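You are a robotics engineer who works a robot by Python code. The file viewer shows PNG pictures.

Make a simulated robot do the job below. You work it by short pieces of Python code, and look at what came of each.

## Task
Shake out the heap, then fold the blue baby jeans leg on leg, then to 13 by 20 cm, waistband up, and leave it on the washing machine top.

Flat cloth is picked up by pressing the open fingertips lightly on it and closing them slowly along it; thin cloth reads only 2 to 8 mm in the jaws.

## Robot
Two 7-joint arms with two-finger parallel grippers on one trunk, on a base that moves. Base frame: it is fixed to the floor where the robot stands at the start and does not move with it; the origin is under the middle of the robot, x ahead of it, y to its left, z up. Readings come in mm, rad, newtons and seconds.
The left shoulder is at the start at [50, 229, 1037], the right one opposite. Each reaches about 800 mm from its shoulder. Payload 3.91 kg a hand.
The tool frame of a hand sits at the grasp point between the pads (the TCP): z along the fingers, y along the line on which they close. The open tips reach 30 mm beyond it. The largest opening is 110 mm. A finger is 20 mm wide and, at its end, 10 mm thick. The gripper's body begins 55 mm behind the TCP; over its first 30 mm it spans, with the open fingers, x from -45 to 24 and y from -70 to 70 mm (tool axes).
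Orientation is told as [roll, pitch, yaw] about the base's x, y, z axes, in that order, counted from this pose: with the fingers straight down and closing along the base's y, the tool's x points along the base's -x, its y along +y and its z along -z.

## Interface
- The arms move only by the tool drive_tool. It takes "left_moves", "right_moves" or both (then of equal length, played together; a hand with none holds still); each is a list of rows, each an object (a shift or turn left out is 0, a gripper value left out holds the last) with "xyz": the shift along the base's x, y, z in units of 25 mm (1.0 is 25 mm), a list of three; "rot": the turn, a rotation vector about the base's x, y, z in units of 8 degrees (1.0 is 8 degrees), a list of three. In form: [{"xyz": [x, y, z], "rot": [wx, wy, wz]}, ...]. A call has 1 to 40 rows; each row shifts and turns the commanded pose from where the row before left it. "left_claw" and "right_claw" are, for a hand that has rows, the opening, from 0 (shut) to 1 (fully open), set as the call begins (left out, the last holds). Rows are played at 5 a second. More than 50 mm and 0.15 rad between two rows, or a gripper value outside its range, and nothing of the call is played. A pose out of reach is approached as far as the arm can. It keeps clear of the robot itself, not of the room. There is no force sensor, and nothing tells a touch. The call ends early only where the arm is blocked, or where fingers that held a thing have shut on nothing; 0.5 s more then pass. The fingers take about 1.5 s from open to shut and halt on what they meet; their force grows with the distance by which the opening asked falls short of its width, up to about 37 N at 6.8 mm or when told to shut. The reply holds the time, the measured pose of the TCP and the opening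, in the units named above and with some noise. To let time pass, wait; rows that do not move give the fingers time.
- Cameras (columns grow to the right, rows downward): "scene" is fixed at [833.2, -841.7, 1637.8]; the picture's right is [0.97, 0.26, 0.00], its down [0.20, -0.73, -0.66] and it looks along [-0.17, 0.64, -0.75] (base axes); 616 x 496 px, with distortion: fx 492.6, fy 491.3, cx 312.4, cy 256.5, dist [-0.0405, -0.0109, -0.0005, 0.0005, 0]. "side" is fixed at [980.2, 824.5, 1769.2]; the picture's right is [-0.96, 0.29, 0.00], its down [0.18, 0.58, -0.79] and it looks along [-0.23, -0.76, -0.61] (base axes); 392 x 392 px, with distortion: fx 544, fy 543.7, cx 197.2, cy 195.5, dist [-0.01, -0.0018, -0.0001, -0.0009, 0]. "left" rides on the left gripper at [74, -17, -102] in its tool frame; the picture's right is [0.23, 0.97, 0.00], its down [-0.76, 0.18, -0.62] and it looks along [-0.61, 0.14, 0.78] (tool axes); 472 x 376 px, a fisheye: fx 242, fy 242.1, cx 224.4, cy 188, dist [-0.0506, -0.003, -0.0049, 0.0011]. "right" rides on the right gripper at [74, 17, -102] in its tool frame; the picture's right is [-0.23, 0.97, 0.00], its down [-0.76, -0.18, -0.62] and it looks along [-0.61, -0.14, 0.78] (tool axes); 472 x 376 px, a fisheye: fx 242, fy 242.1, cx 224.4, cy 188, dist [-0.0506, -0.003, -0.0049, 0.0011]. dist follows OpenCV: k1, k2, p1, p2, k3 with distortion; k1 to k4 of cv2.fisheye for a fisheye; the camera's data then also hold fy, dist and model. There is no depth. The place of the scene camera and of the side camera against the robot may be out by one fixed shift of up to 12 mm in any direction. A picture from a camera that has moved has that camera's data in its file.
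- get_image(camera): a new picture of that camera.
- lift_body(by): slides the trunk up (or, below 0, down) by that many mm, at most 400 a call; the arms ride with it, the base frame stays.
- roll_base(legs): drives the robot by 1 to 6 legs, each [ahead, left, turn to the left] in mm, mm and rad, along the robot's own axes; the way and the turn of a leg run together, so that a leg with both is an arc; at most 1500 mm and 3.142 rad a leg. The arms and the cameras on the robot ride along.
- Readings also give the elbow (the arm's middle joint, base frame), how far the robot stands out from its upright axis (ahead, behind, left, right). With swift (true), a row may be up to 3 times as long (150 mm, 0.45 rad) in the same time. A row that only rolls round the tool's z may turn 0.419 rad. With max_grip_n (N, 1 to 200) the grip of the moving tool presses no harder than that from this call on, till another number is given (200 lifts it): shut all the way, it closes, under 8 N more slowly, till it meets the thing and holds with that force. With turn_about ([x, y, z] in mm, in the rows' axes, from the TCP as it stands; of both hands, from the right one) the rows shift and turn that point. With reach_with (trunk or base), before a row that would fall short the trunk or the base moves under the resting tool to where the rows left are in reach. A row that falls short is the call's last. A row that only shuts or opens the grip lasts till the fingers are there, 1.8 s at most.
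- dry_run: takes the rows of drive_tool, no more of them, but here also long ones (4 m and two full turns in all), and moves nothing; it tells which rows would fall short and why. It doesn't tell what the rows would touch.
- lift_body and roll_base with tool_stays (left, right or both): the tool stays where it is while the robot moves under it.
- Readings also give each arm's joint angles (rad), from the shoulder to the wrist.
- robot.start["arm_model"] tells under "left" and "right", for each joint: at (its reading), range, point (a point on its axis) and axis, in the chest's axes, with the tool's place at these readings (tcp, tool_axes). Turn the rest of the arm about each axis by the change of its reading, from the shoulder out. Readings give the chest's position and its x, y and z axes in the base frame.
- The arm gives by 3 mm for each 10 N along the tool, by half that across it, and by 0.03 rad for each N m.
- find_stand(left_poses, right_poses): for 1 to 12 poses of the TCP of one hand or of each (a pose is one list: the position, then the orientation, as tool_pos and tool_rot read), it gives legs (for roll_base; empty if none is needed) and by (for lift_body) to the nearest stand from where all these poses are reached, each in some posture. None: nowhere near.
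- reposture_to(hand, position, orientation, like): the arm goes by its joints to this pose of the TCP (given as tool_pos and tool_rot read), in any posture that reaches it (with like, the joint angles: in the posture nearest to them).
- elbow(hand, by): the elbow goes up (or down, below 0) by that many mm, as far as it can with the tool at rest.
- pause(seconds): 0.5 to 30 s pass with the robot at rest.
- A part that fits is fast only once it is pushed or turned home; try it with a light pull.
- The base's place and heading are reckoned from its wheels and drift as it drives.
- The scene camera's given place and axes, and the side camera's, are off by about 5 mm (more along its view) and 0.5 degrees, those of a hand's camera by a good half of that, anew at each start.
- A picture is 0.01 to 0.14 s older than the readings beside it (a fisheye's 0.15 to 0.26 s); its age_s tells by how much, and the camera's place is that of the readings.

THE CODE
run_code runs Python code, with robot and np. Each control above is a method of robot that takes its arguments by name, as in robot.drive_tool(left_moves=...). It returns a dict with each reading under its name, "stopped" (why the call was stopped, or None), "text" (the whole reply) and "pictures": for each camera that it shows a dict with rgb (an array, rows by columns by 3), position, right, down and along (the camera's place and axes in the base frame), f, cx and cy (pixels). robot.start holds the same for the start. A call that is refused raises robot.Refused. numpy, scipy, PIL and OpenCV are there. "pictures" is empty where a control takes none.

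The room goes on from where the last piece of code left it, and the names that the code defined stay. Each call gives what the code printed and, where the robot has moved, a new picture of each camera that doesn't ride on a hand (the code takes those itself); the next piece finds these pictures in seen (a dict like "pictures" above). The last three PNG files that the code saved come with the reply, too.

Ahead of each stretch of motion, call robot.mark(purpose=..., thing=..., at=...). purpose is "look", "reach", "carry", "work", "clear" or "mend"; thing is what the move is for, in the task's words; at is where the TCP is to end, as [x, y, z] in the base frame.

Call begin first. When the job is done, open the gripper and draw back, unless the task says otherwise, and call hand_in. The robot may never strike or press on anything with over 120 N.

Request:
begin()

```text
The code runs in /workdir/runs/start0.
time: 0.0
left_tool_pos: [482.1, 160.9, 1104.7]
left_tool_rot: [0.0, -0.009, 0.001]
left_gripper_width: 109.9
left_joint angles: [2.393, 0.452, -2.046, 1.321, -0.867, 1.702, -2.403]
left_elbow: [251.9, 348.9, 1241.0]
right_tool_pos: [395.1, -300.3, 1160.8]
right_tool_rot: [0.002, -0.005, -0.004]
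right_gripper_width: 109.9
right_joint angles: [-0.29, 2.423, 0.716, 1.513, -0.754, 1.806, -2.651]
right_elbow: [133.0, -423.1, 1264.9]
trunk travel left (down, up): [-257.0, 246.0]
robot x, y, heading: [0.7, -2.1, 0.001]
stands out: [530.0, 300.0, 420.0, 500.0]
chest position: [0.0, 0.1, 1036.9]
chest axes: [[1.0, 0.0, 0.0], [0.0, 1.0, 0.0], [0.0, 0.0, 1.0]]
at 0 s; pictures: scene, side
```

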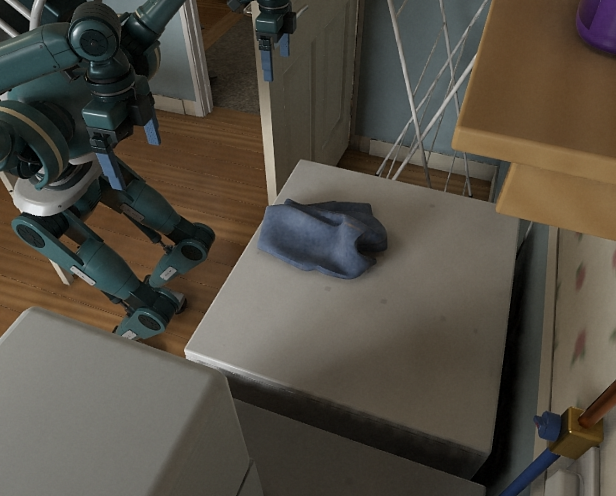

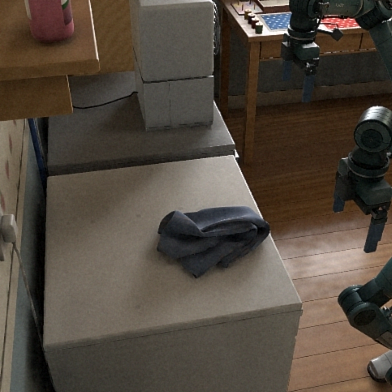

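```python
import json, cv2
from PIL import Image
print(robot.start.keys())
for k,v in robot.start.items():
    if k not in('pictures','text'): print(k, v)
P={}
for c in ['scene','side','left','right']:
    r=robot.get_image(camera=c)
    P[c]=r['pictures'][c]
    print(c,{k:v for k,v in P[c].items() if k!='rgb'})
def up(a,s): return cv2.resize(a,None,fx=s,fy=s,interpolation=cv2.INTER_CUBIC)
Image.fromarray(up(P['left']['rgb'],2)).save('l.png')
Image.fromarray(up(P['right']['rgb'],2)).save('r.png')
Image.fromarray(up(P['scene']['rgb'],2)).save('s.png')
```

```text
dict_keys(['stopped', 'text', 'time', 'left_tool_pos', 'left_tool_rot', 'left_gripper_width', 'left_joint angles', 'left_elbow', 'right_tool_pos', 'right_tool_rot', 'right_gripper_width', 'right_joint angles', 'right_elbow', 'trunk travel left (down, up)', 'robot x, y, heading', 'stands out', 'chest position', 'chest axes', 'pictures', 'arm_model'])
stopped None
time 0.0
left_tool_pos [482.1, 160.9, 1104.7]
left_tool_rot [0.0, -0.009, 0.001]
left_gripper_width 109.9
left_joint angles [2.393, 0.452, -2.046, 1.321, -0.867, 1.702, -2.403]
left_elbow [251.9, 348.9, 1241.0]
right_tool_pos [395.1, -300.3, 1160.8]
right_tool_rot [0.002, -0.005, -0.004]
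right_gripper_width 109.9
right_joint angles [-0.29, 2.423, 0.716, 1.513, -0.754, 1.806, -2.651]
right_elbow [133.0, -423.1, 1264.9]
trunk travel left (down, up) [-257.0, 246.0]
robot x, y, heading [0.7, -2.1, 0.001]
stands out [530.0, 300.0, 420.0, 500.0]
chest position [0.0, 0.1, 1036.9]
chest axes [[1.0, 0.0, 0.0], [0.0, 1.0, 0.0], [0.0, 0.0, 1.0]]
arm_model {'left': {'at': [2.39232, 0.45256, -2.04535, 1.32052, -0.86778, 1.7017, -2.40245], 'range': [[-1.15192, 2.96706], [-0.40143, 2.56563], [-2.56563, 2.56563], [0.03491, 2.51327], [-2.86234, 2.86234], [-2.00713, 2.00713], [-3.00197, 3.00197]], 'point': [[50.0, 164.6, 0.0], [50.0, 229.0, 0.0], [107.0, 269.7, 61.2], [251.9, 348.5, 203.6], [331.1, 297.0, 229.7], [480.5, 160.9, 257.7], [481.0, 160.9, 202.7]], 'axis': [[0.0, -1.0, 0.0], [-0.7322, 0.0, 0.6811], [-0.6126, -0.4372, -0.6585], [0.5152, 0.4109, -0.7521], [-0.7325, 0.6668, -0.1374], [0.6726, 0.74, 0.0055], [-0.0088, 0.0006, 1.0]], 'slides': [False, False, False, False, False, False, False], 'tcp': [482.2, 160.8, 67.7], 'tool_axes': [[-1.0, -0.0014, -0.0088], [-0.0014, 1.0, -0.0006], [0.0088, -0.0006, -1.0]]}, 'right': {'at': [-0.28885, 2.42234, 0.71506, 1.51337, -0.75363, 1.80676, -2.65098], 'range': [[-1.15192, 2.96706], [-0.40143, 2.56563], [-2.56563, 2.56563], [0.03491, 2.51327], [-2.86234, 2.86234], [-2.00713, 2.00713], [-3.00197, 3.00197]], 'point': [[50.0, -164.6, 0.0], [50.0, -229.0, 0.0], [69.9, -290.3, 67.1], [133.4, -423.4, 227.5], [219.0, -393.5, 264.7], [394.0, -300.7, 313.7], [394.3, -300.6, 258.7]], 'axis': [[0.0, -1.0, 0.0], [-0.9586, 0.0, 0.2849], [0.2143, -0.6589, 0.7211], [-0.4867, 0.568, 0.6636], [0.8578, 0.4546, 0.24], [-0.4681, 0.8837, -0.0009], [0.0061, 0.0022, -1.0]], 'slides': [False, False, False, False, False, False, False], 'tcp': [395.2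, -300.3, 123.7], 'tool_axes': [[-1.0, 0.0035, -0.0061], [0.0035, 1.0, 0.0022], [0.0061, 0.0022, -1.0]]}}
scene {'position': array([ 833.2, -841.7, 1637.8]), 'right': array([0.9657, 0.2596, 0.    ]), 'down': array([ 0.195 , -0.7256, -0.6599]), 'along': array([-0.1713,  0.6373, -0.7514]), 'f': 492.6, 'cx': 312.4, 'cy': 256.5, 'fy': 491.3, 'dist': array([-0.0405, -0.0109, -0.0005,  0.0005,  0.    ]), 'model': 'radial', 'age_s': 0.036}
side {'position': array([ 980.2,  824.5, 1769.2]), 'right': array([-0.9576,  0.2881,  0.    ]), 'down': array([ 0.1757,  0.584 , -0.7925]), 'along': array([-0.2283, -0.7589, -0.6099]), 'f': 544.0, 'cx': 197.2, 'cy': 195.5, 'fy': 543.7, 'dist': array([-0.01  , -0.0018, -0.0001, -0.0009,  0.    ]), 'model': 'radial', 'age_s': 0.038}
left {'position': array([ 407.3,  143.9, 1207.3]), 'right': array([-0.229 ,  0.9734, -0.0013]), 'down': array([0.7563, 0.1787, 0.6293]), 'along': array([ 0.6128,  0.1431, -0.7772]), 'f': 242.0, 'cx': 224.4, 'cy': 188.0, 'fy': 242.1, 'dist': array([-0.0506, -0.003 , -0.0049,  0.0011]), 'model': 'fisheye', 'age_s': 0.238}
right {'position': array([ 320.7, -281.8, 1262.5]), 'right': array([0.2302, 0.9731, 0.0044]), 'down': array([ 0.7578, -0.1821,  0.6265]), 'along': array([ 0.6106, -0.1408, -0.7794]), 'f': 242.0, 'cx': 224.4, 'cy': 188.0, 'fy': 242.1, 'dist': array([-0.0506, -0.003 , -0.0049,  0.0011]), 'model': 'fisheye', 'age_s': 0.193}
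at 0 s; pictures: l.png, r.png, s.png
```

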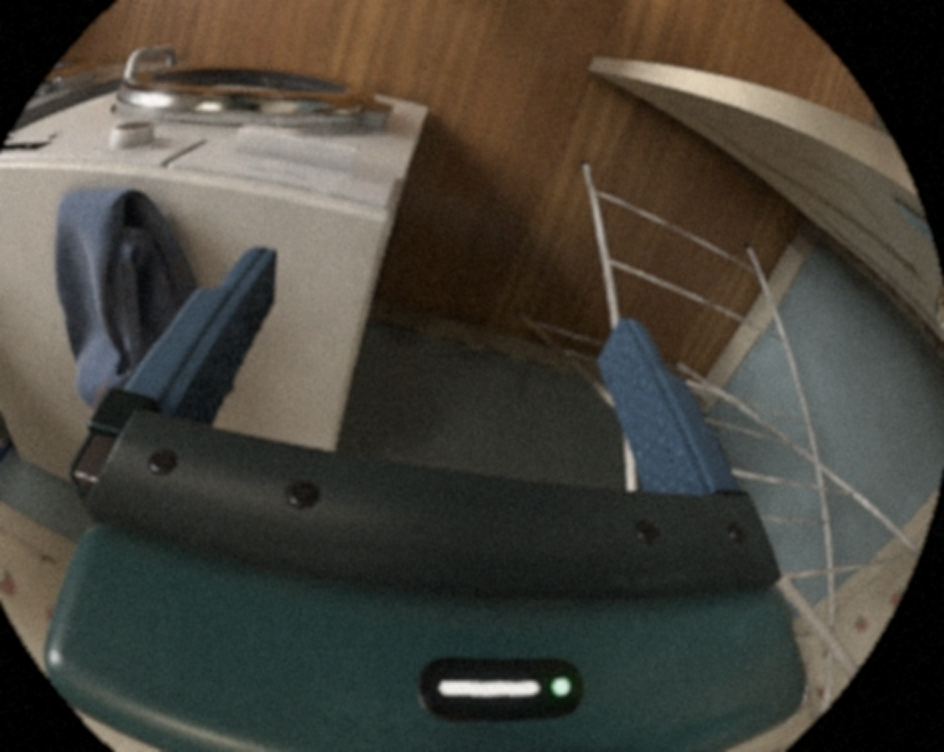

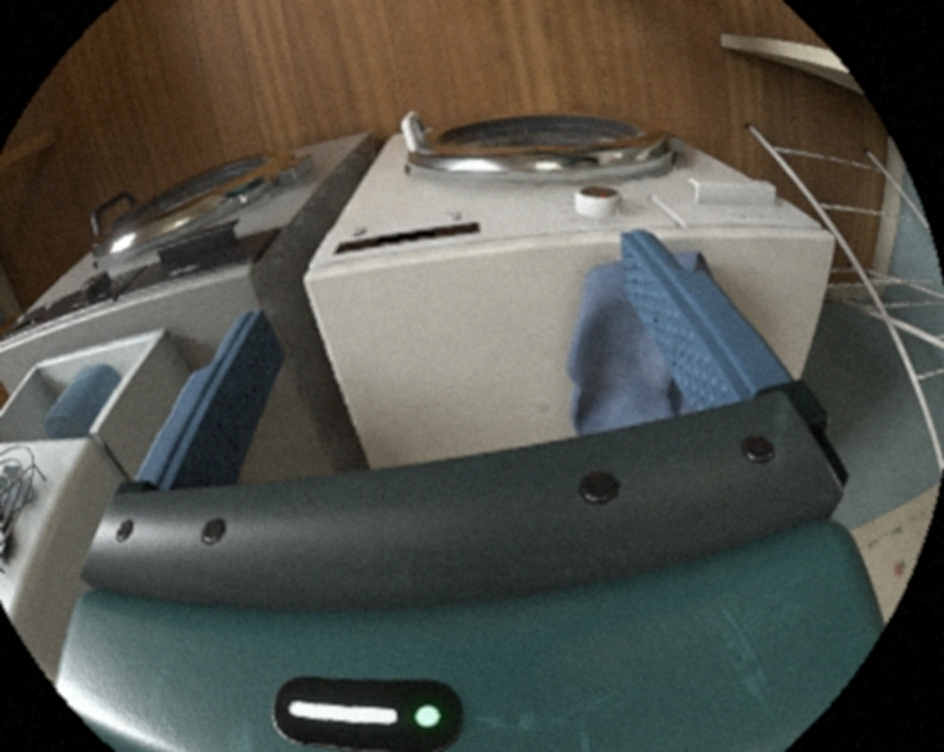

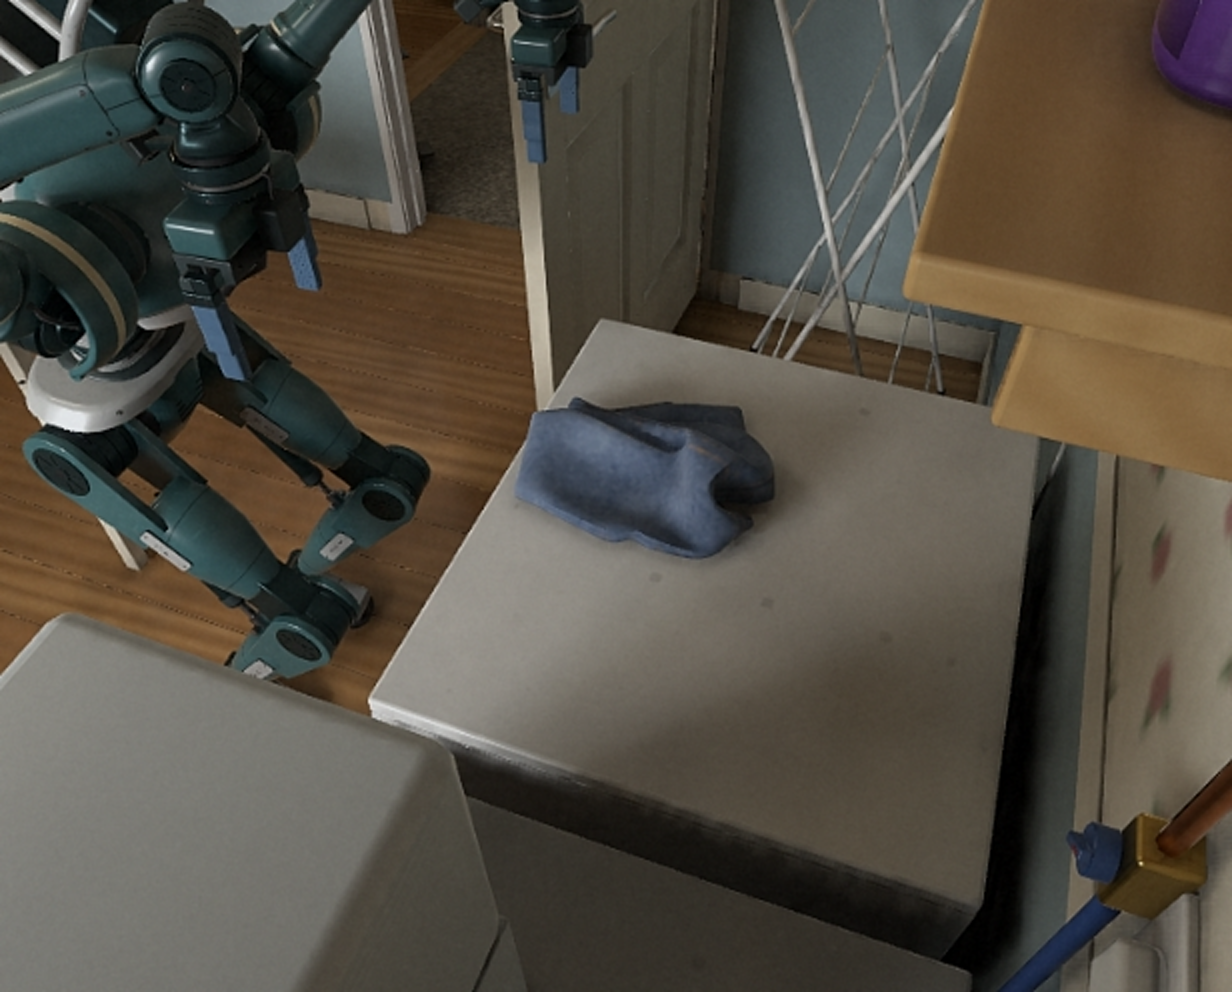

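```python
def K(p): return np.array([[p['f'],0,p['cx']],[0,p.get('fy',p['f']),p['cy']],[0,0,1.]])
def Rm(p): return np.array([p['right'],p['down'],p['along']],float)
def ray(p,uv):
    uv=np.array(uv,float).reshape(-1,1,2)
    if p.get('model')=='fisheye': n=cv2.fisheye.undistortPoints(uv,K(p),np.array(p['dist'],float))
    else: n=cv2.undistortPoints(uv,K(p),np.array(p['dist'],float))
    n=n.reshape(-1,2); d=np.c_[n,np.ones(len(n))]@Rm(p)
    return d/np.linalg.norm(d,axis=1,keepdims=True)
def proj(p,X):
    X=np.array(X,float).reshape(-1,3); c=(X-p['position'])@Rm(p).T
    if p.get('model')=='fisheye':
        r=np.hypot(c[:,0],c[:,1]); th=np.arctan2(r,c[:,2]); k=p['dist']
        td=th*(1+k[0]*th**2+k[1]*th**4+k[2]*th**6+k[3]*th**8)
        s=td/np.maximum(r,1e-9)
        return np.c_[p['f']*c[:,0]*s+p['cx'],p['fy']*c[:,1]*s+p['cy']]
    x=c[:,0]/c[:,2]; y=c[:,1]/c[:,2]; k1,k2,p1,p2,k3=p['dist']; r2=x*x+y*y
    s=1+k1*r2+k2*r2**2+k3*r2**3
    return np.c_[p['f']*(x*s+2*p1*x*y+p2*(r2+2*x*x))+p['cx'],p['fy']*(y*s+p1*(r2+2*y*y)+2*p2*x*y)+p['cy']]
def onz(p,uv,z):
    d=ray(p,uv); t=(z-p['position'][2])/d[:,2]; return p['position']+d*t[:,None]
def tri(obs):
    A=np.zeros((3,3));b=np.zeros(3);L=[]
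    for p,uv in obs:
        d=ray(p,uv)[0];M=np.eye(3)-np.outer(d,d);A+=M;b+=M@p['position'];L.append((M,p['position']))
    X=np.linalg.solve(A,b); return X.round(1),[round(float(np.linalg.norm(M@(X-o))),1) for M,o in L]
def crop(p,x0,y0,x1,y1,s,gain=1.0,grid=20):
    a=p['rgb'][y0:y1,x0:x1].astype(float)*gain
    a=np.ascontiguousarray(up(np.clip(a,0,255).astype(np.uint8),s))
    if grid:
        for x in range((x0//grid+1)*grid,x1,grid):
            X=int((x-x0+.5)*s); cv2.line(a,(X,0),(X,8),(255,255,0),1); cv2.putText(a,str(x),(X-12,20),0,.4,(255,255,0),1)
        for y in range((y0//grid+1)*grid,y1,grid):
            Y=int((y-y0+.5)*s); cv2.line(a,(0,Y),(8,Y),(255,255,0),1); cv2.putText(a,str(y),(10,Y+4),0,.4,(255,255,0),1)
    return a
def save(a,n): Image.fromarray(a).save(n)
# corners: front-left (near robot, +y), front-right, back-left, back-right
print('FL',tri([(P['scene'],(301,160)),(P['side'],(302,303)),(P['left'],(195,106)),(P['right'],(416,118))]))
print('FR',tri([(P['scene'],(185,350)),(P['side'],(234,156)),(P['right'],(153,137))]))
print('BR',tri([(P['scene'],(490,452)),(P['side'],(48,177))]))
def avg(c,n=6):
    ps=[robot.get_image(camera=c)['pictures'][c] for i in range(n)]
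    p=dict(ps[-1]); p['rgb']=np.mean([q['rgb'].astype(float) for q in ps],0).round().astype(np.uint8); return p
for c in ['scene','side','left','right']: P[c]=avg(c)
save(crop(P['scene'],240,180,410,300,7,1.6),'a.png')
save(crop(P['side'],140,185,290,295,8,2.0),'b.png')
save(crop(P['left'],10,70,130,220,7,1.8),'c.png')
```

```text
FL (array([537.5, 127.8, 859. ]), [4.8, 5.8, 0.8, 2.7])
FR (array([ 484. , -458.3,  859.8]), [7.2, 6.5, 1.0])
BR (array([1027.4, -507.8,  864.7]), [3.2, 3.2])
at 0 s; pictures: a.png, b.png, c.png
```

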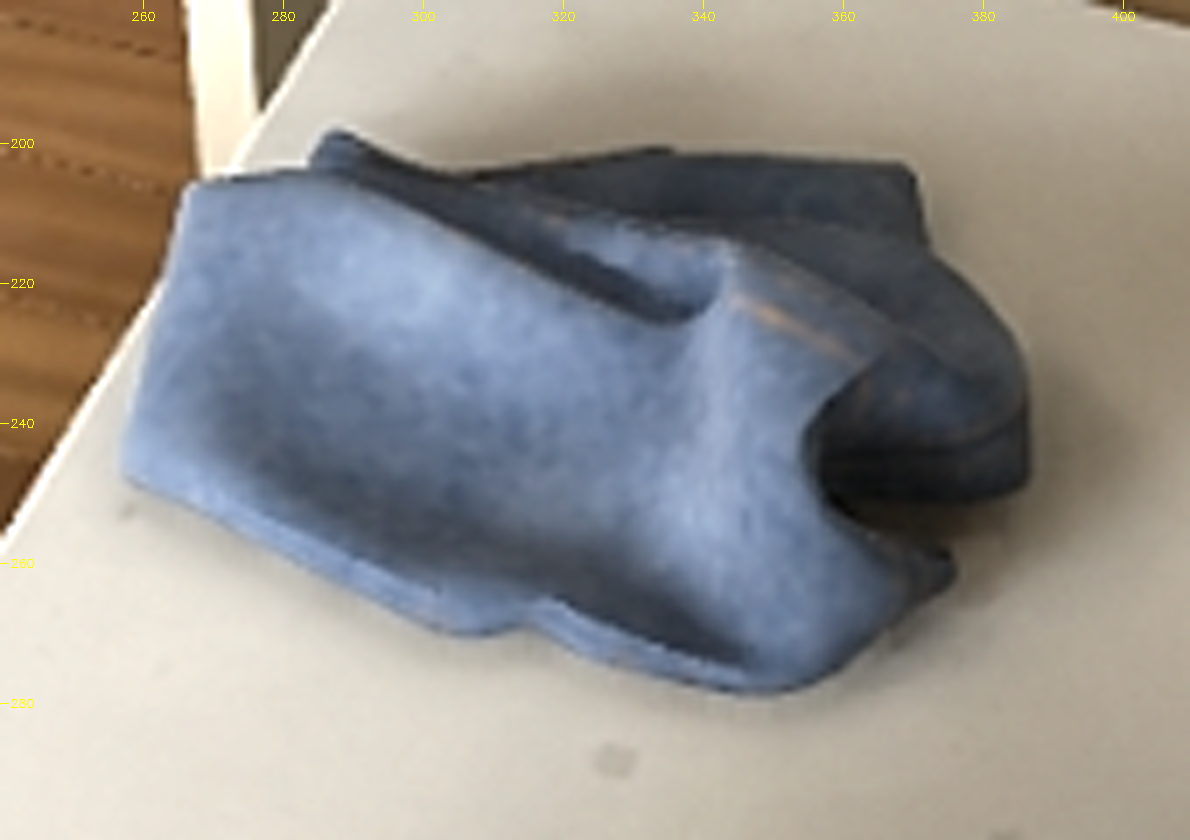

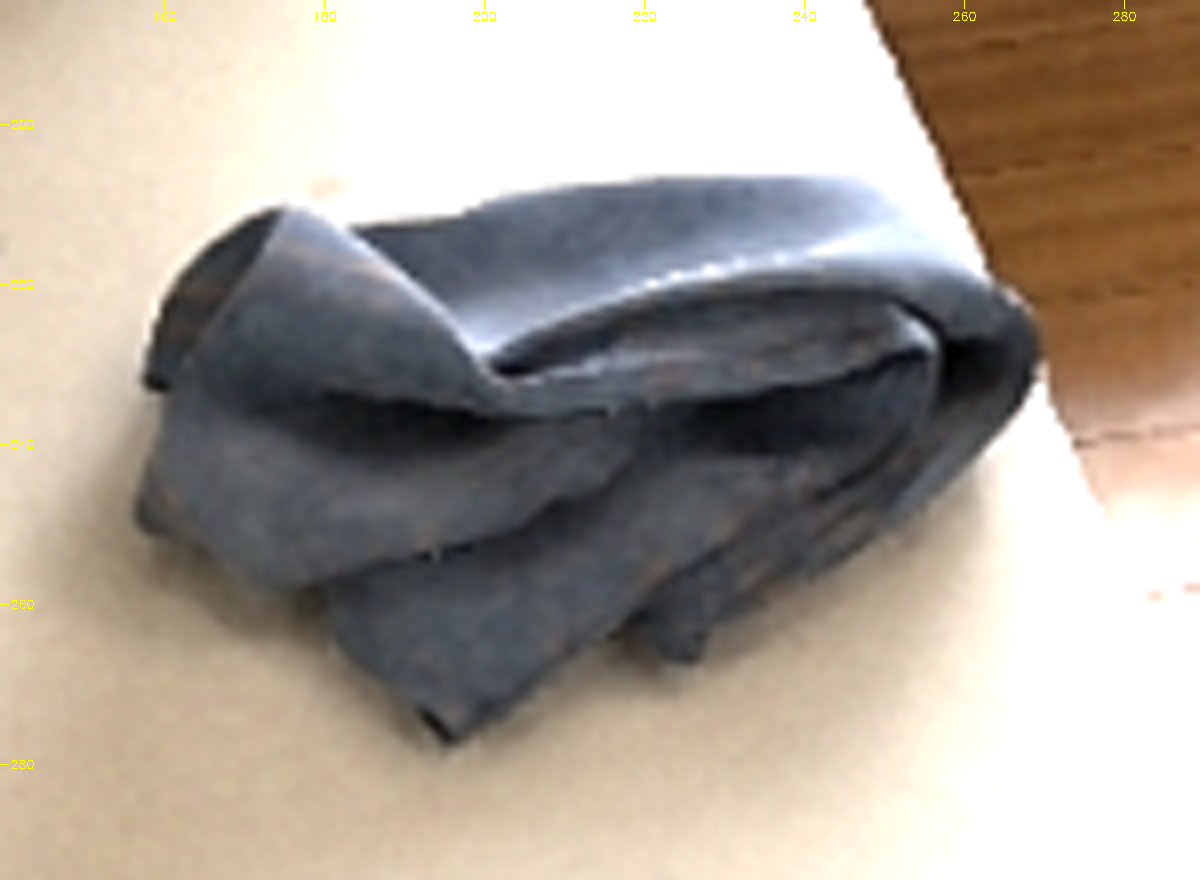

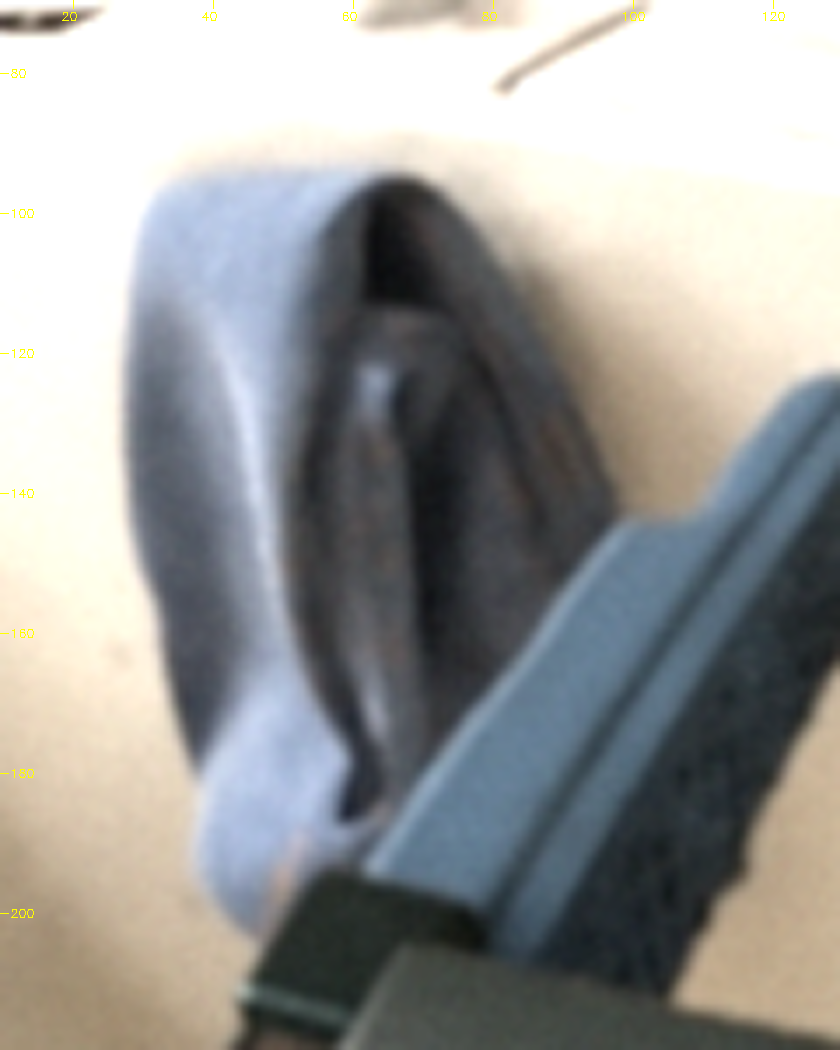

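```python
def topview(p,z=860,x0=440,x1=1100,y0=-520,y1=180,s=1.5,gain=1.5,grid=50):
    # up = +x , left = +y
    W=int((y1-y0)*s);H=int((x1-x0)*s)
    yy,xx=np.meshgrid(y1-np.arange(W)/s,x1-np.arange(H)/s)
    uv=proj(p,np.c_[xx.ravel(),yy.ravel(),np.full(xx.size,z)]).astype(np.float32).reshape(H,W,2)
    a=cv2.remap(p['rgb'],uv[...,0],uv[...,1],cv2.INTER_CUBIC)
    a=np.ascontiguousarray(np.clip(a*float(gain),0,255).astype(np.uint8))
    if grid:
        for x in range(int(np.ceil(x0/grid)*grid),x1,grid):
            Y=int((x1-x)*s); cv2.putText(a,str(x),(2,Y+4),0,.4,(255,0,0),1)
            for y in range(int(np.ceil(y0/grid)*grid),y1,grid):
                cv2.drawMarker(a,(int((y1-y)*s),Y),(255,0,0),cv2.MARKER_CROSS,5,1)
        for y in range(int(np.ceil(y0/grid)*grid),y1,grid):
            cv2.putText(a,str(y),(int((y1-y)*s)-14,12),0,.4,(255,0,0),1)
    return a
save(topview(P['scene'],gain=1.3),'a.png');save(topview(P['side'],gain=1.3),'b.png');save(topview(P['right'],gain=1.1),'c.png')
```

```text
at 0 s; pictures: a.png, b.png, c.png
```

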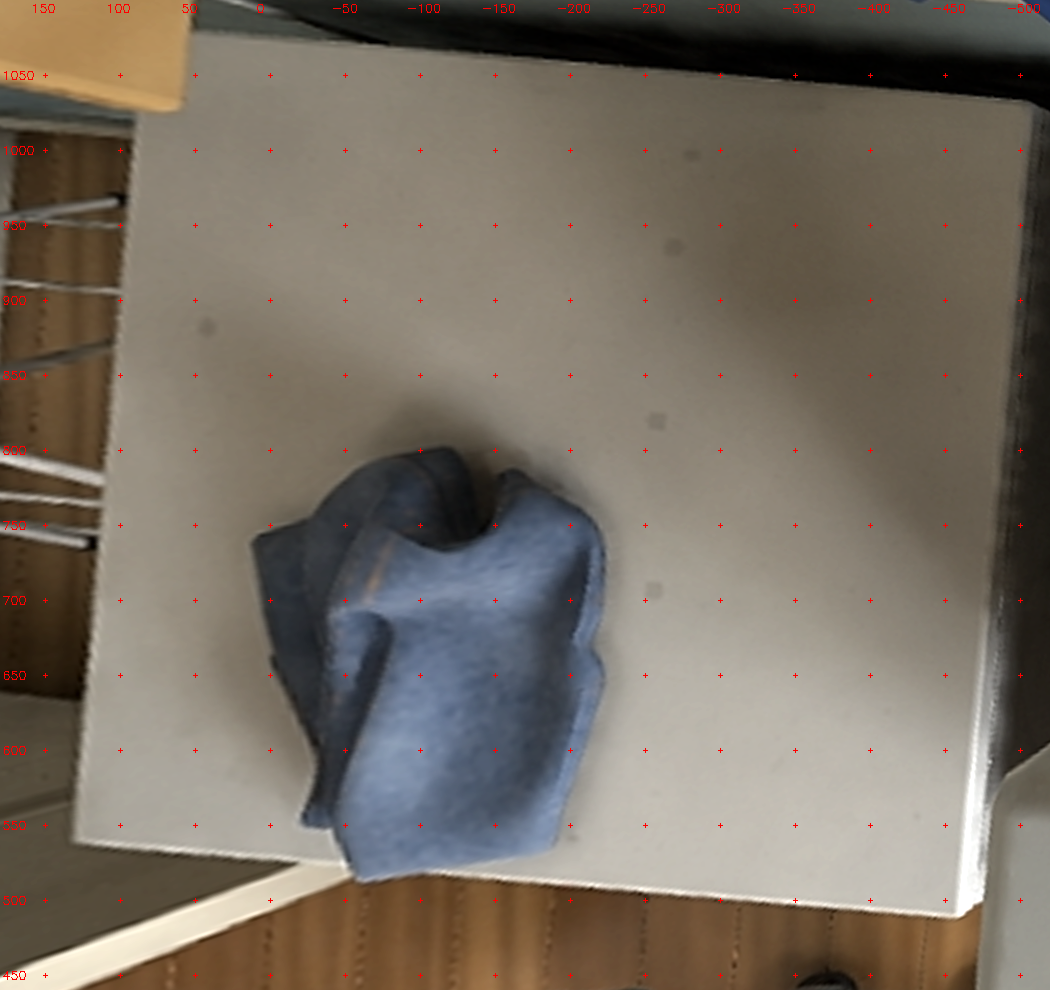

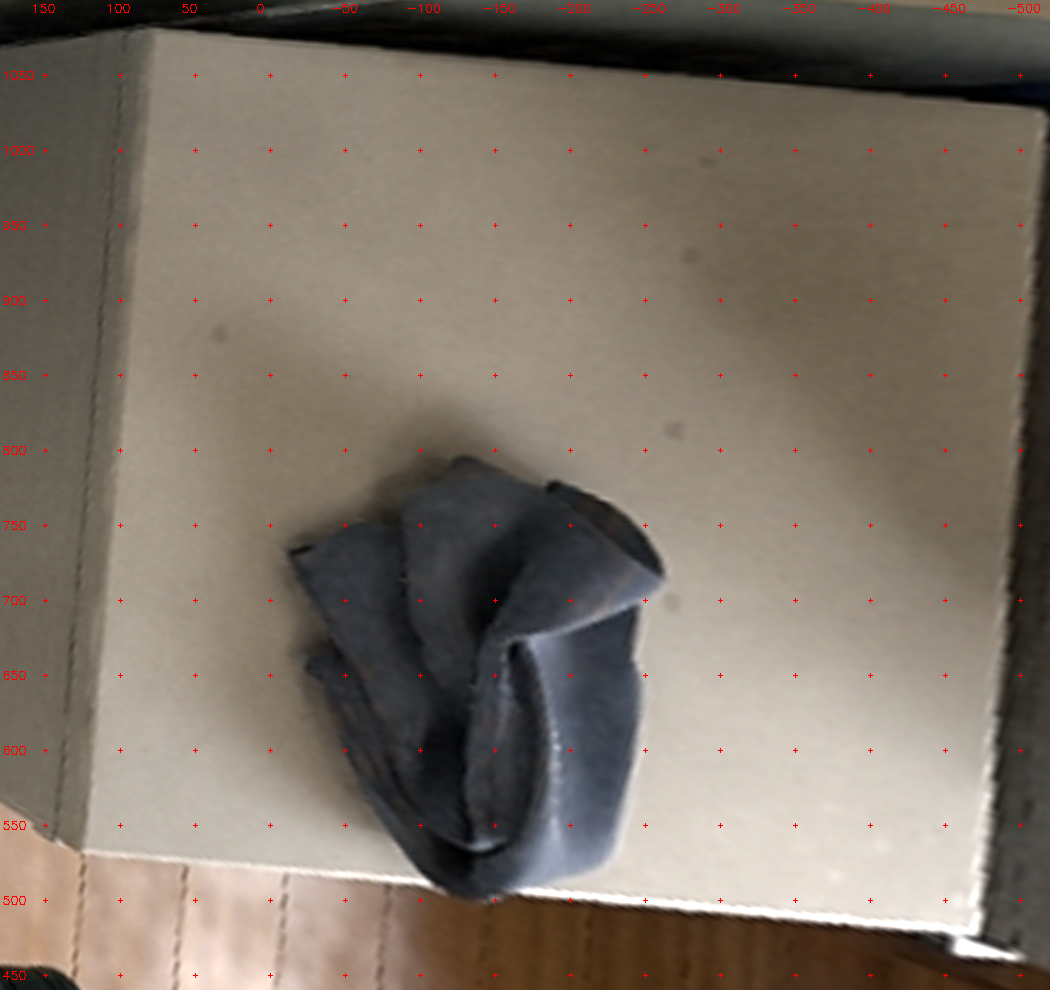

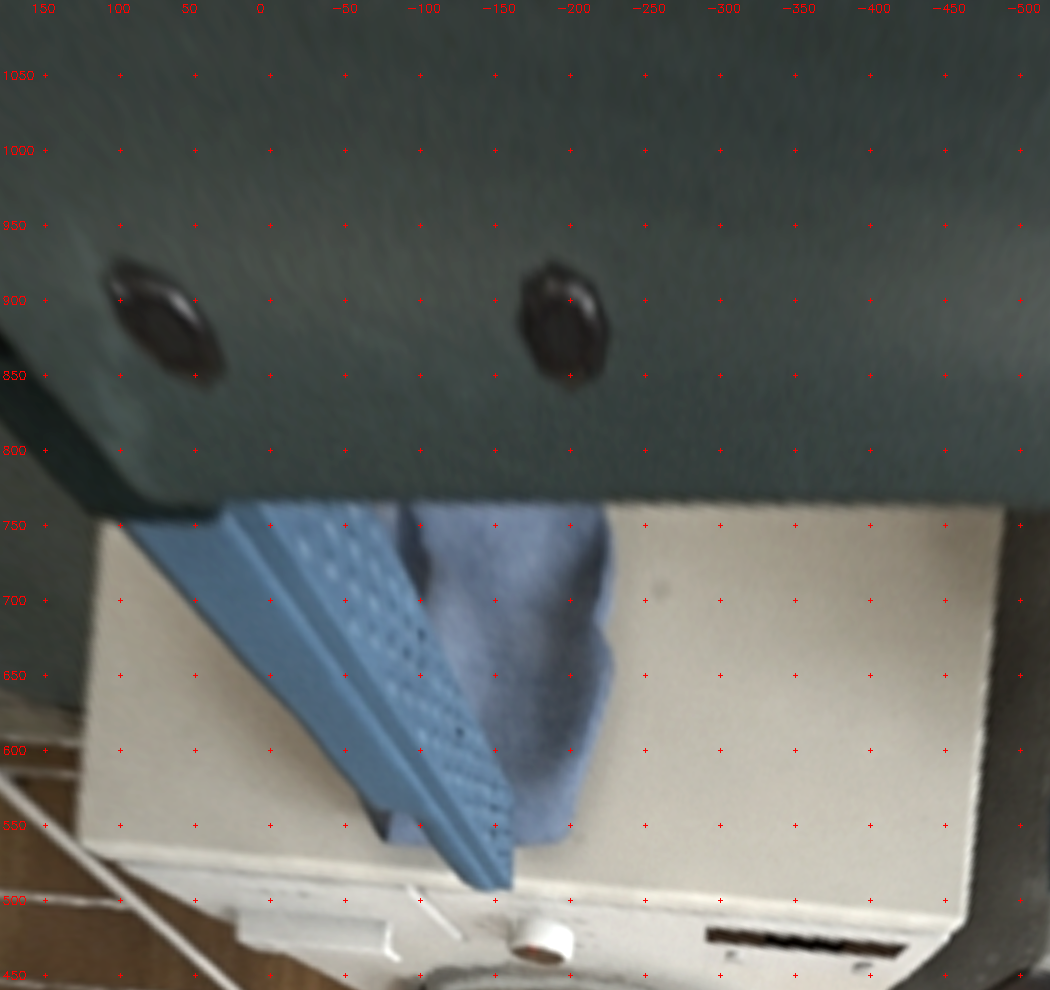

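```python
def plane(p,a,b):
    d=ray(p,[a,b]); n=np.cross(d[0],d[1]); n/=np.linalg.norm(n); return n,n@p['position']
def line2(o1,o2,ys=(-400,0,300)):
    n1,c1=plane(*o1);n2,c2=plane(*o2)
    for y in ys:
        print(np.linalg.solve(np.array([n1,n2,[0,1,0]]),[c1,c2,y]).round())
save(crop(P['side'],0,0,392,392,3,1.6,40),'a.png')
save(crop(P['scene'],0,0,616,496,2,1.4,40),'b.png')
save(crop(P['right'],0,40,240,300,4,1.4,20),'c.png')
```

```text
at 0 s; pictures: a.png, b.png, c.png
```

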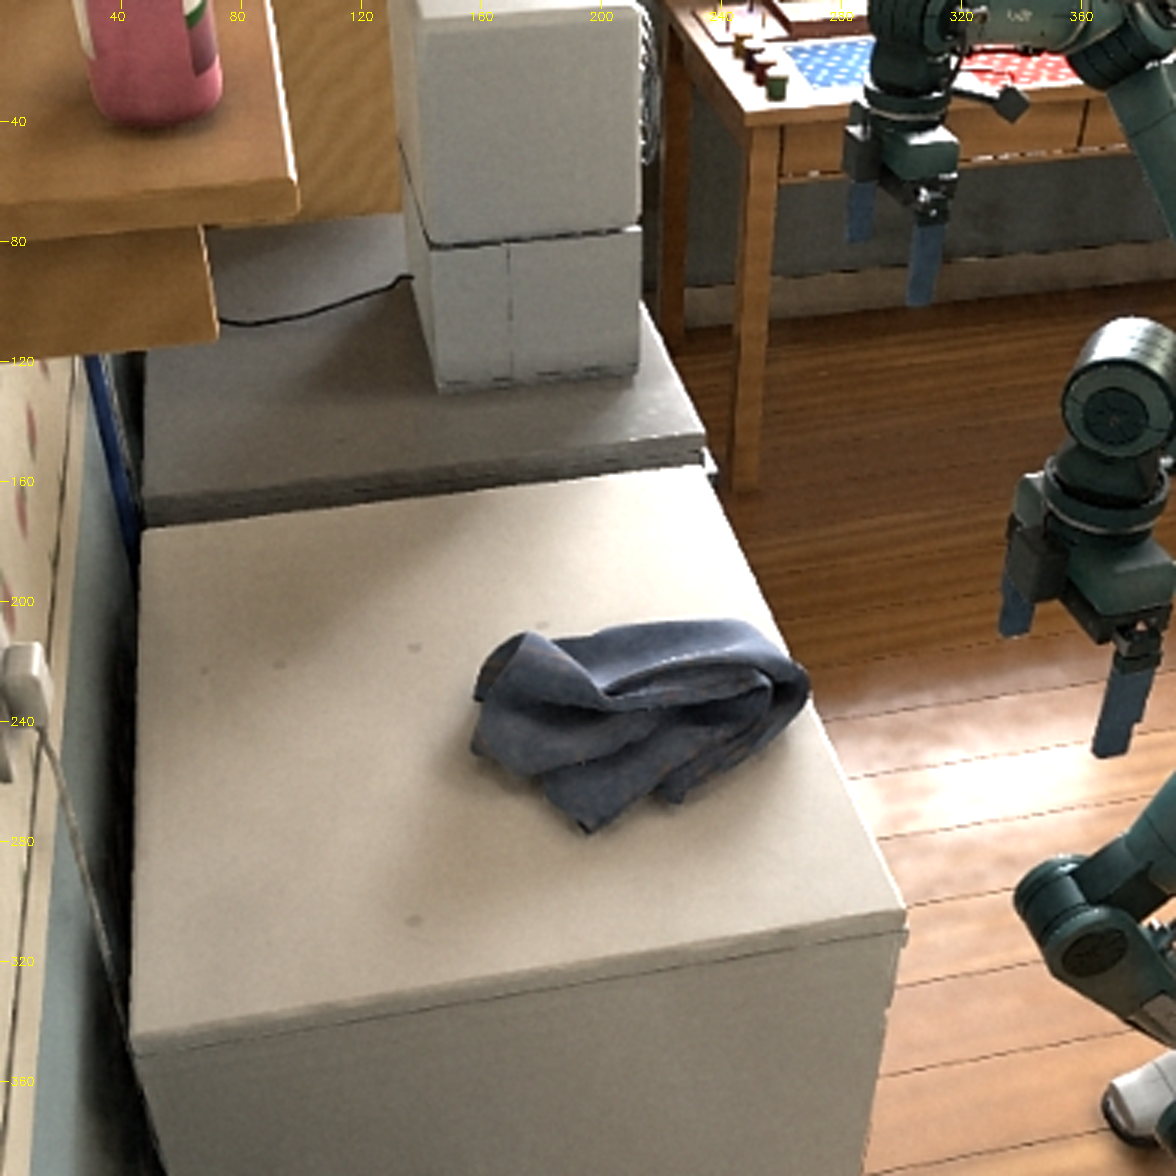

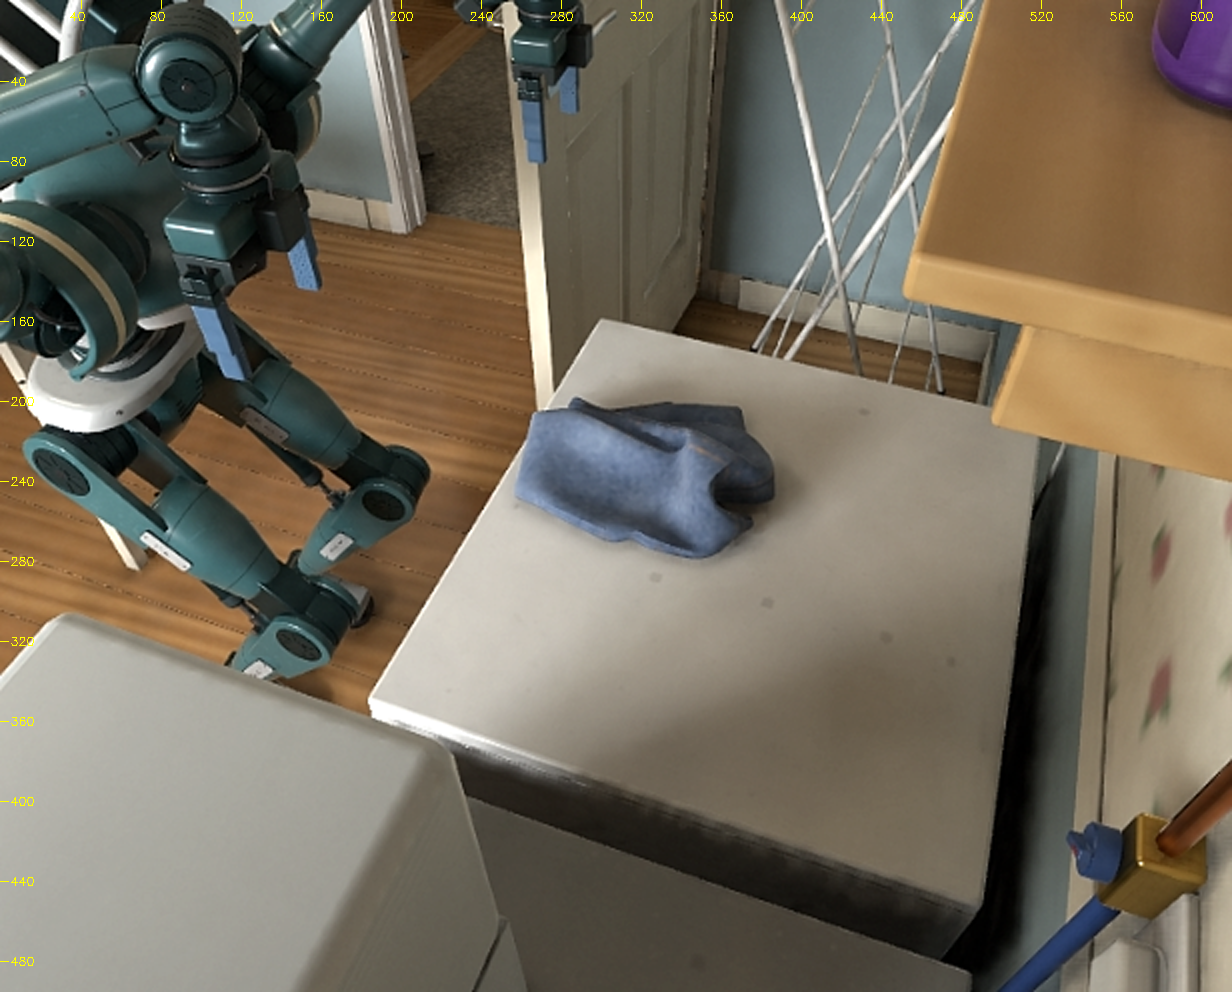

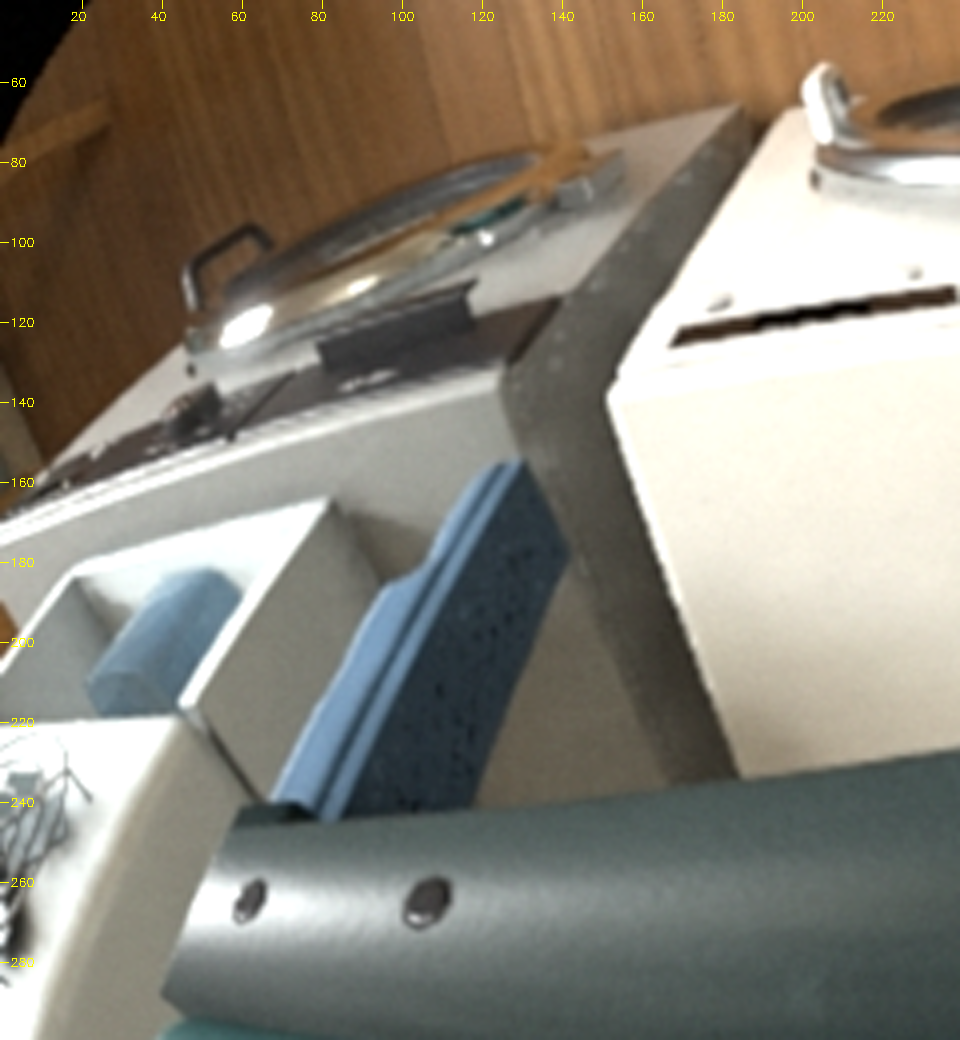

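```python
S,D=P['scene'],P['side']
print('upper shelf edge'); line2((S,(456,126),(492,0)),(D,(99,60),(89,0)))
print('lower shelf edge'); line2((S,(496,200),(510,164)),(D,(72,104),(67,76)))
print('box top back', tri([(S,(226,374)),(D,(139,5))]))
print('box top front', tri([(S,(30,308)),(D,(213,2))]))
print('box mid front', tri([(D,(213,75)),(P['right'],(45,217))]))
print('knee', tri([(S,(213,238)),(D,(338,298))]))
print('door', tri([(P['left'],(120,35)),(P['right'],(275,58))]))
print('peak', tri([(S,(366,229)),(D,(175,210))]))
print('cornerA', tri([(S,(376,260)),(D,(158,232))]))
print('cornerB', tri([(S,(386,248)),(D,(157,249))]))
print('hem1', tri([(S,(369,204)),(D,(196,277))]))
print('hem2', tri([(S,(335,201)),(D,(226,267))]))
print('crotch', tri([(S,(337,225)),(D,(201,231)),(P['left'],(59,186))]))
# finger tips as check of the fixed cameras
print('R finger -y', tri([(S,(120,189)),(D,(286,80))]), 'R finger +y', tri([(S,(155,144)),(D,(306,101))]))
print('L finger -y', tri([(S,(268,81)),(D,(338,211))]), 'L finger +y', tri([(S,(285,56)),(D,(370,252))]))
```

```text
upper shelf edge
[ 870. -400. 1600.]
[ 906.    0. 1655.]
[ 933.  300. 1697.]
lower shelf edge
[ 905. -400. -217.]
[ 1148.     0. 11863.]
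[ 1330.   300. 20923.]
box top back (array([ 705.6, -670.4, 1267.9]), [7.5, 7.5])
box top front (array([ 495.1, -651.2, 1260. ]), [7.7, 7.7])
box mid front (array([ 486.3, -646.1, 1040.9]), [2.5, 2.5])
knee (array([329.8, -16. , 657.3]), [1.1, 1.1])
door (array([ 455.9, -151.2,  519.4]), [9.9, 9.9])
peak (array([ 749.5, -157.1,  947.7]), [9.2, 9.2])
cornerA (array([ 784.8, -171.4,  877.1]), [3.0, 3.0])
cornerB (array([ 798.9, -123.6,  866.7]), [2.7, 2.7])
hem1 (array([738.1,  -2.6, 871.8]), [3.9, 3.9])
hem2 (array([661.6, -13. , 871.7]), [2.9, 2.9])
crotch (array([ 695.7, -113.7,  909. ]), [8.9, 7.1, 11.9])
R finger -y (array([ 388.1, -358.1, 1140.3]), [6.9, 6.9]) R finger +y (array([ 388. , -238.4, 1140.4]), [5.9, 5.9])
L finger -y (array([ 474.4,  103.6, 1084. ]), [4.0, 4.0]) L finger +y (array([ 475.5,  225.9, 1083.5]), [4.2, 4.2])
at 0 s; pictures: none, as the robot has not moved
```

```python
L,Rr=P['left'],P['right']
print('right knee', tri([(S,(168,320)),(D,(338,299))]), 'centre', tri([(S,(150,322)),(D,(362,317))]))
print('handle', tri([(L,(66,26)),(Rr,(205,58))]), tri([(L,(86,25)),(Rr,(207,57))]))
print('knob', tri([(L,(66,62)),(Rr,(298,96))]))
print('toe', onz(D,(367,368),30), onz(S,(187,303),30))
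save(np.vstack([crop(L,20,10,240,120,5,1.0),crop(Rr,180,40,400,150,5,1.0)]),'a.png')
print(robot.find_stand(left_poses=[[800,-100,885,0,-0.3,0]],right_poses=[[790,-200,885,0,-0.3,0]]))
```

```text
right knee (array([ 212.6, -173.4,  441.4]), [4.8, 4.8]) centre (array([ 119.5, -147.1,  353.3]), [1.7, 1.7])
handle (array([ 411.5, -357.7,  532.8]), [10.1, 10.1]) (array([ 423.3, -364.5,  386.7]), [7.7, 7.7])
knob (array([ 494.5, -161.3,  783.3]), [3.2, 3.2])
toe [[  27.34986984 -149.74427169   30.        ]] [[ 44.22951645 149.80284595  30.        ]]
{'stopped': None, 'text': 'legs: [[150.0, -150.0, 0.0]]\nby: 0.0', 'legs': [[150.0, -150.0, 0.0]], 'by': 0.0, 'pictures': {}}
at 0 s; pictures: scene, side, a.png
```

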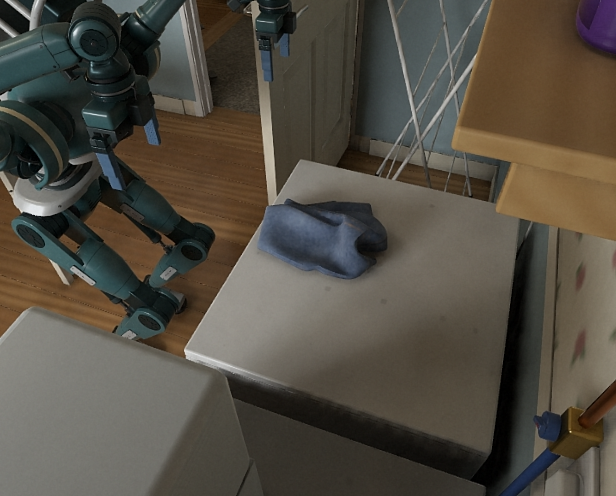

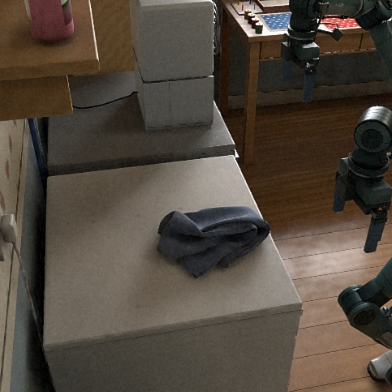

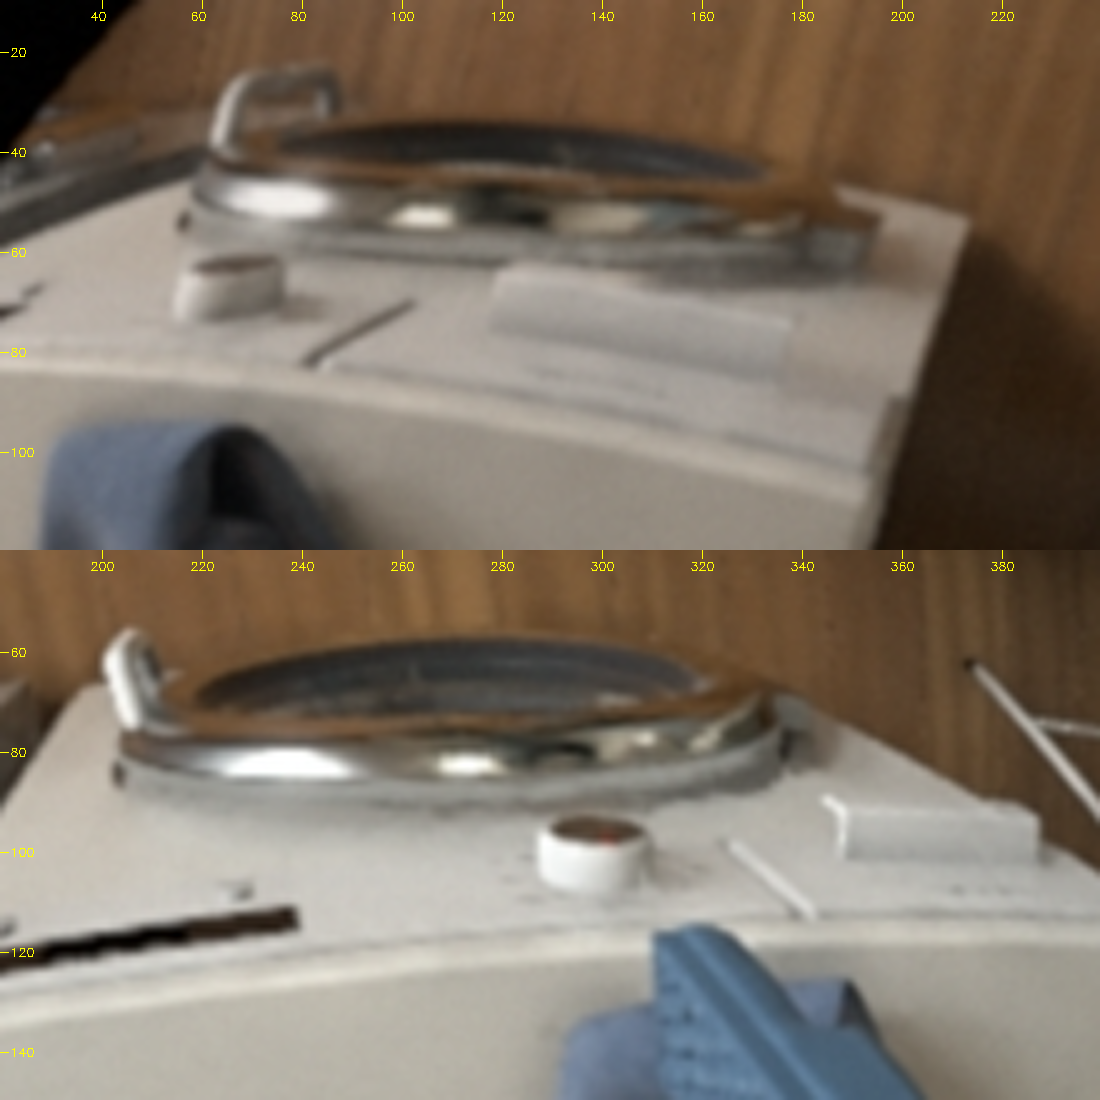

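```python
def show(r):
    print('stopped',r['stopped'])
    for k in ['time','left_tool_pos','left_tool_rot','left_gripper_width','right_tool_pos','right_tool_rot','right_gripper_width','left_elbow','right_elbow','chest position','robot x, y, heading']:
        if k in r: print(k,r[k])
robot.mark(purpose='reach',thing='blue baby jeans',at=[650,-10,1205])
r=robot.lift_body(by=100); print(r['stopped'],r['stands out'])
r=robot.roll_base(legs=[[160,-122,-0.082]]); show(r); ST=r
for c in ['scene','side','left','right']: P[c]=avg(c)
save(crop(P['left'],60,60,330,260,4,1.5),'a.png')
save(crop(P['right'],200,40,472,260,4,1.3),'b.png')
```

```text
None [530.0, 300.0, 420.0, 500.0]
stopped None
time 3.8
left_tool_pos [651.3, -8.1, 1204.5]
left_tool_rot [0.0, -0.009, -0.082]
left_gripper_width 109.9
right_tool_pos [526.2, -460.4, 1260.3]
right_tool_rot [0.002, -0.005, -0.086]
right_gripper_width 109.9
left_elbow [437.1, 198.1, 1340.9]
right_elbow [255.0, -562.1, 1363.9]
chest position [157.0, -128.4, 1137.3]
robot x, y, heading [156.0, -128.1, -0.079]
at 4 s; pictures: scene, side, a.png, b.png
```

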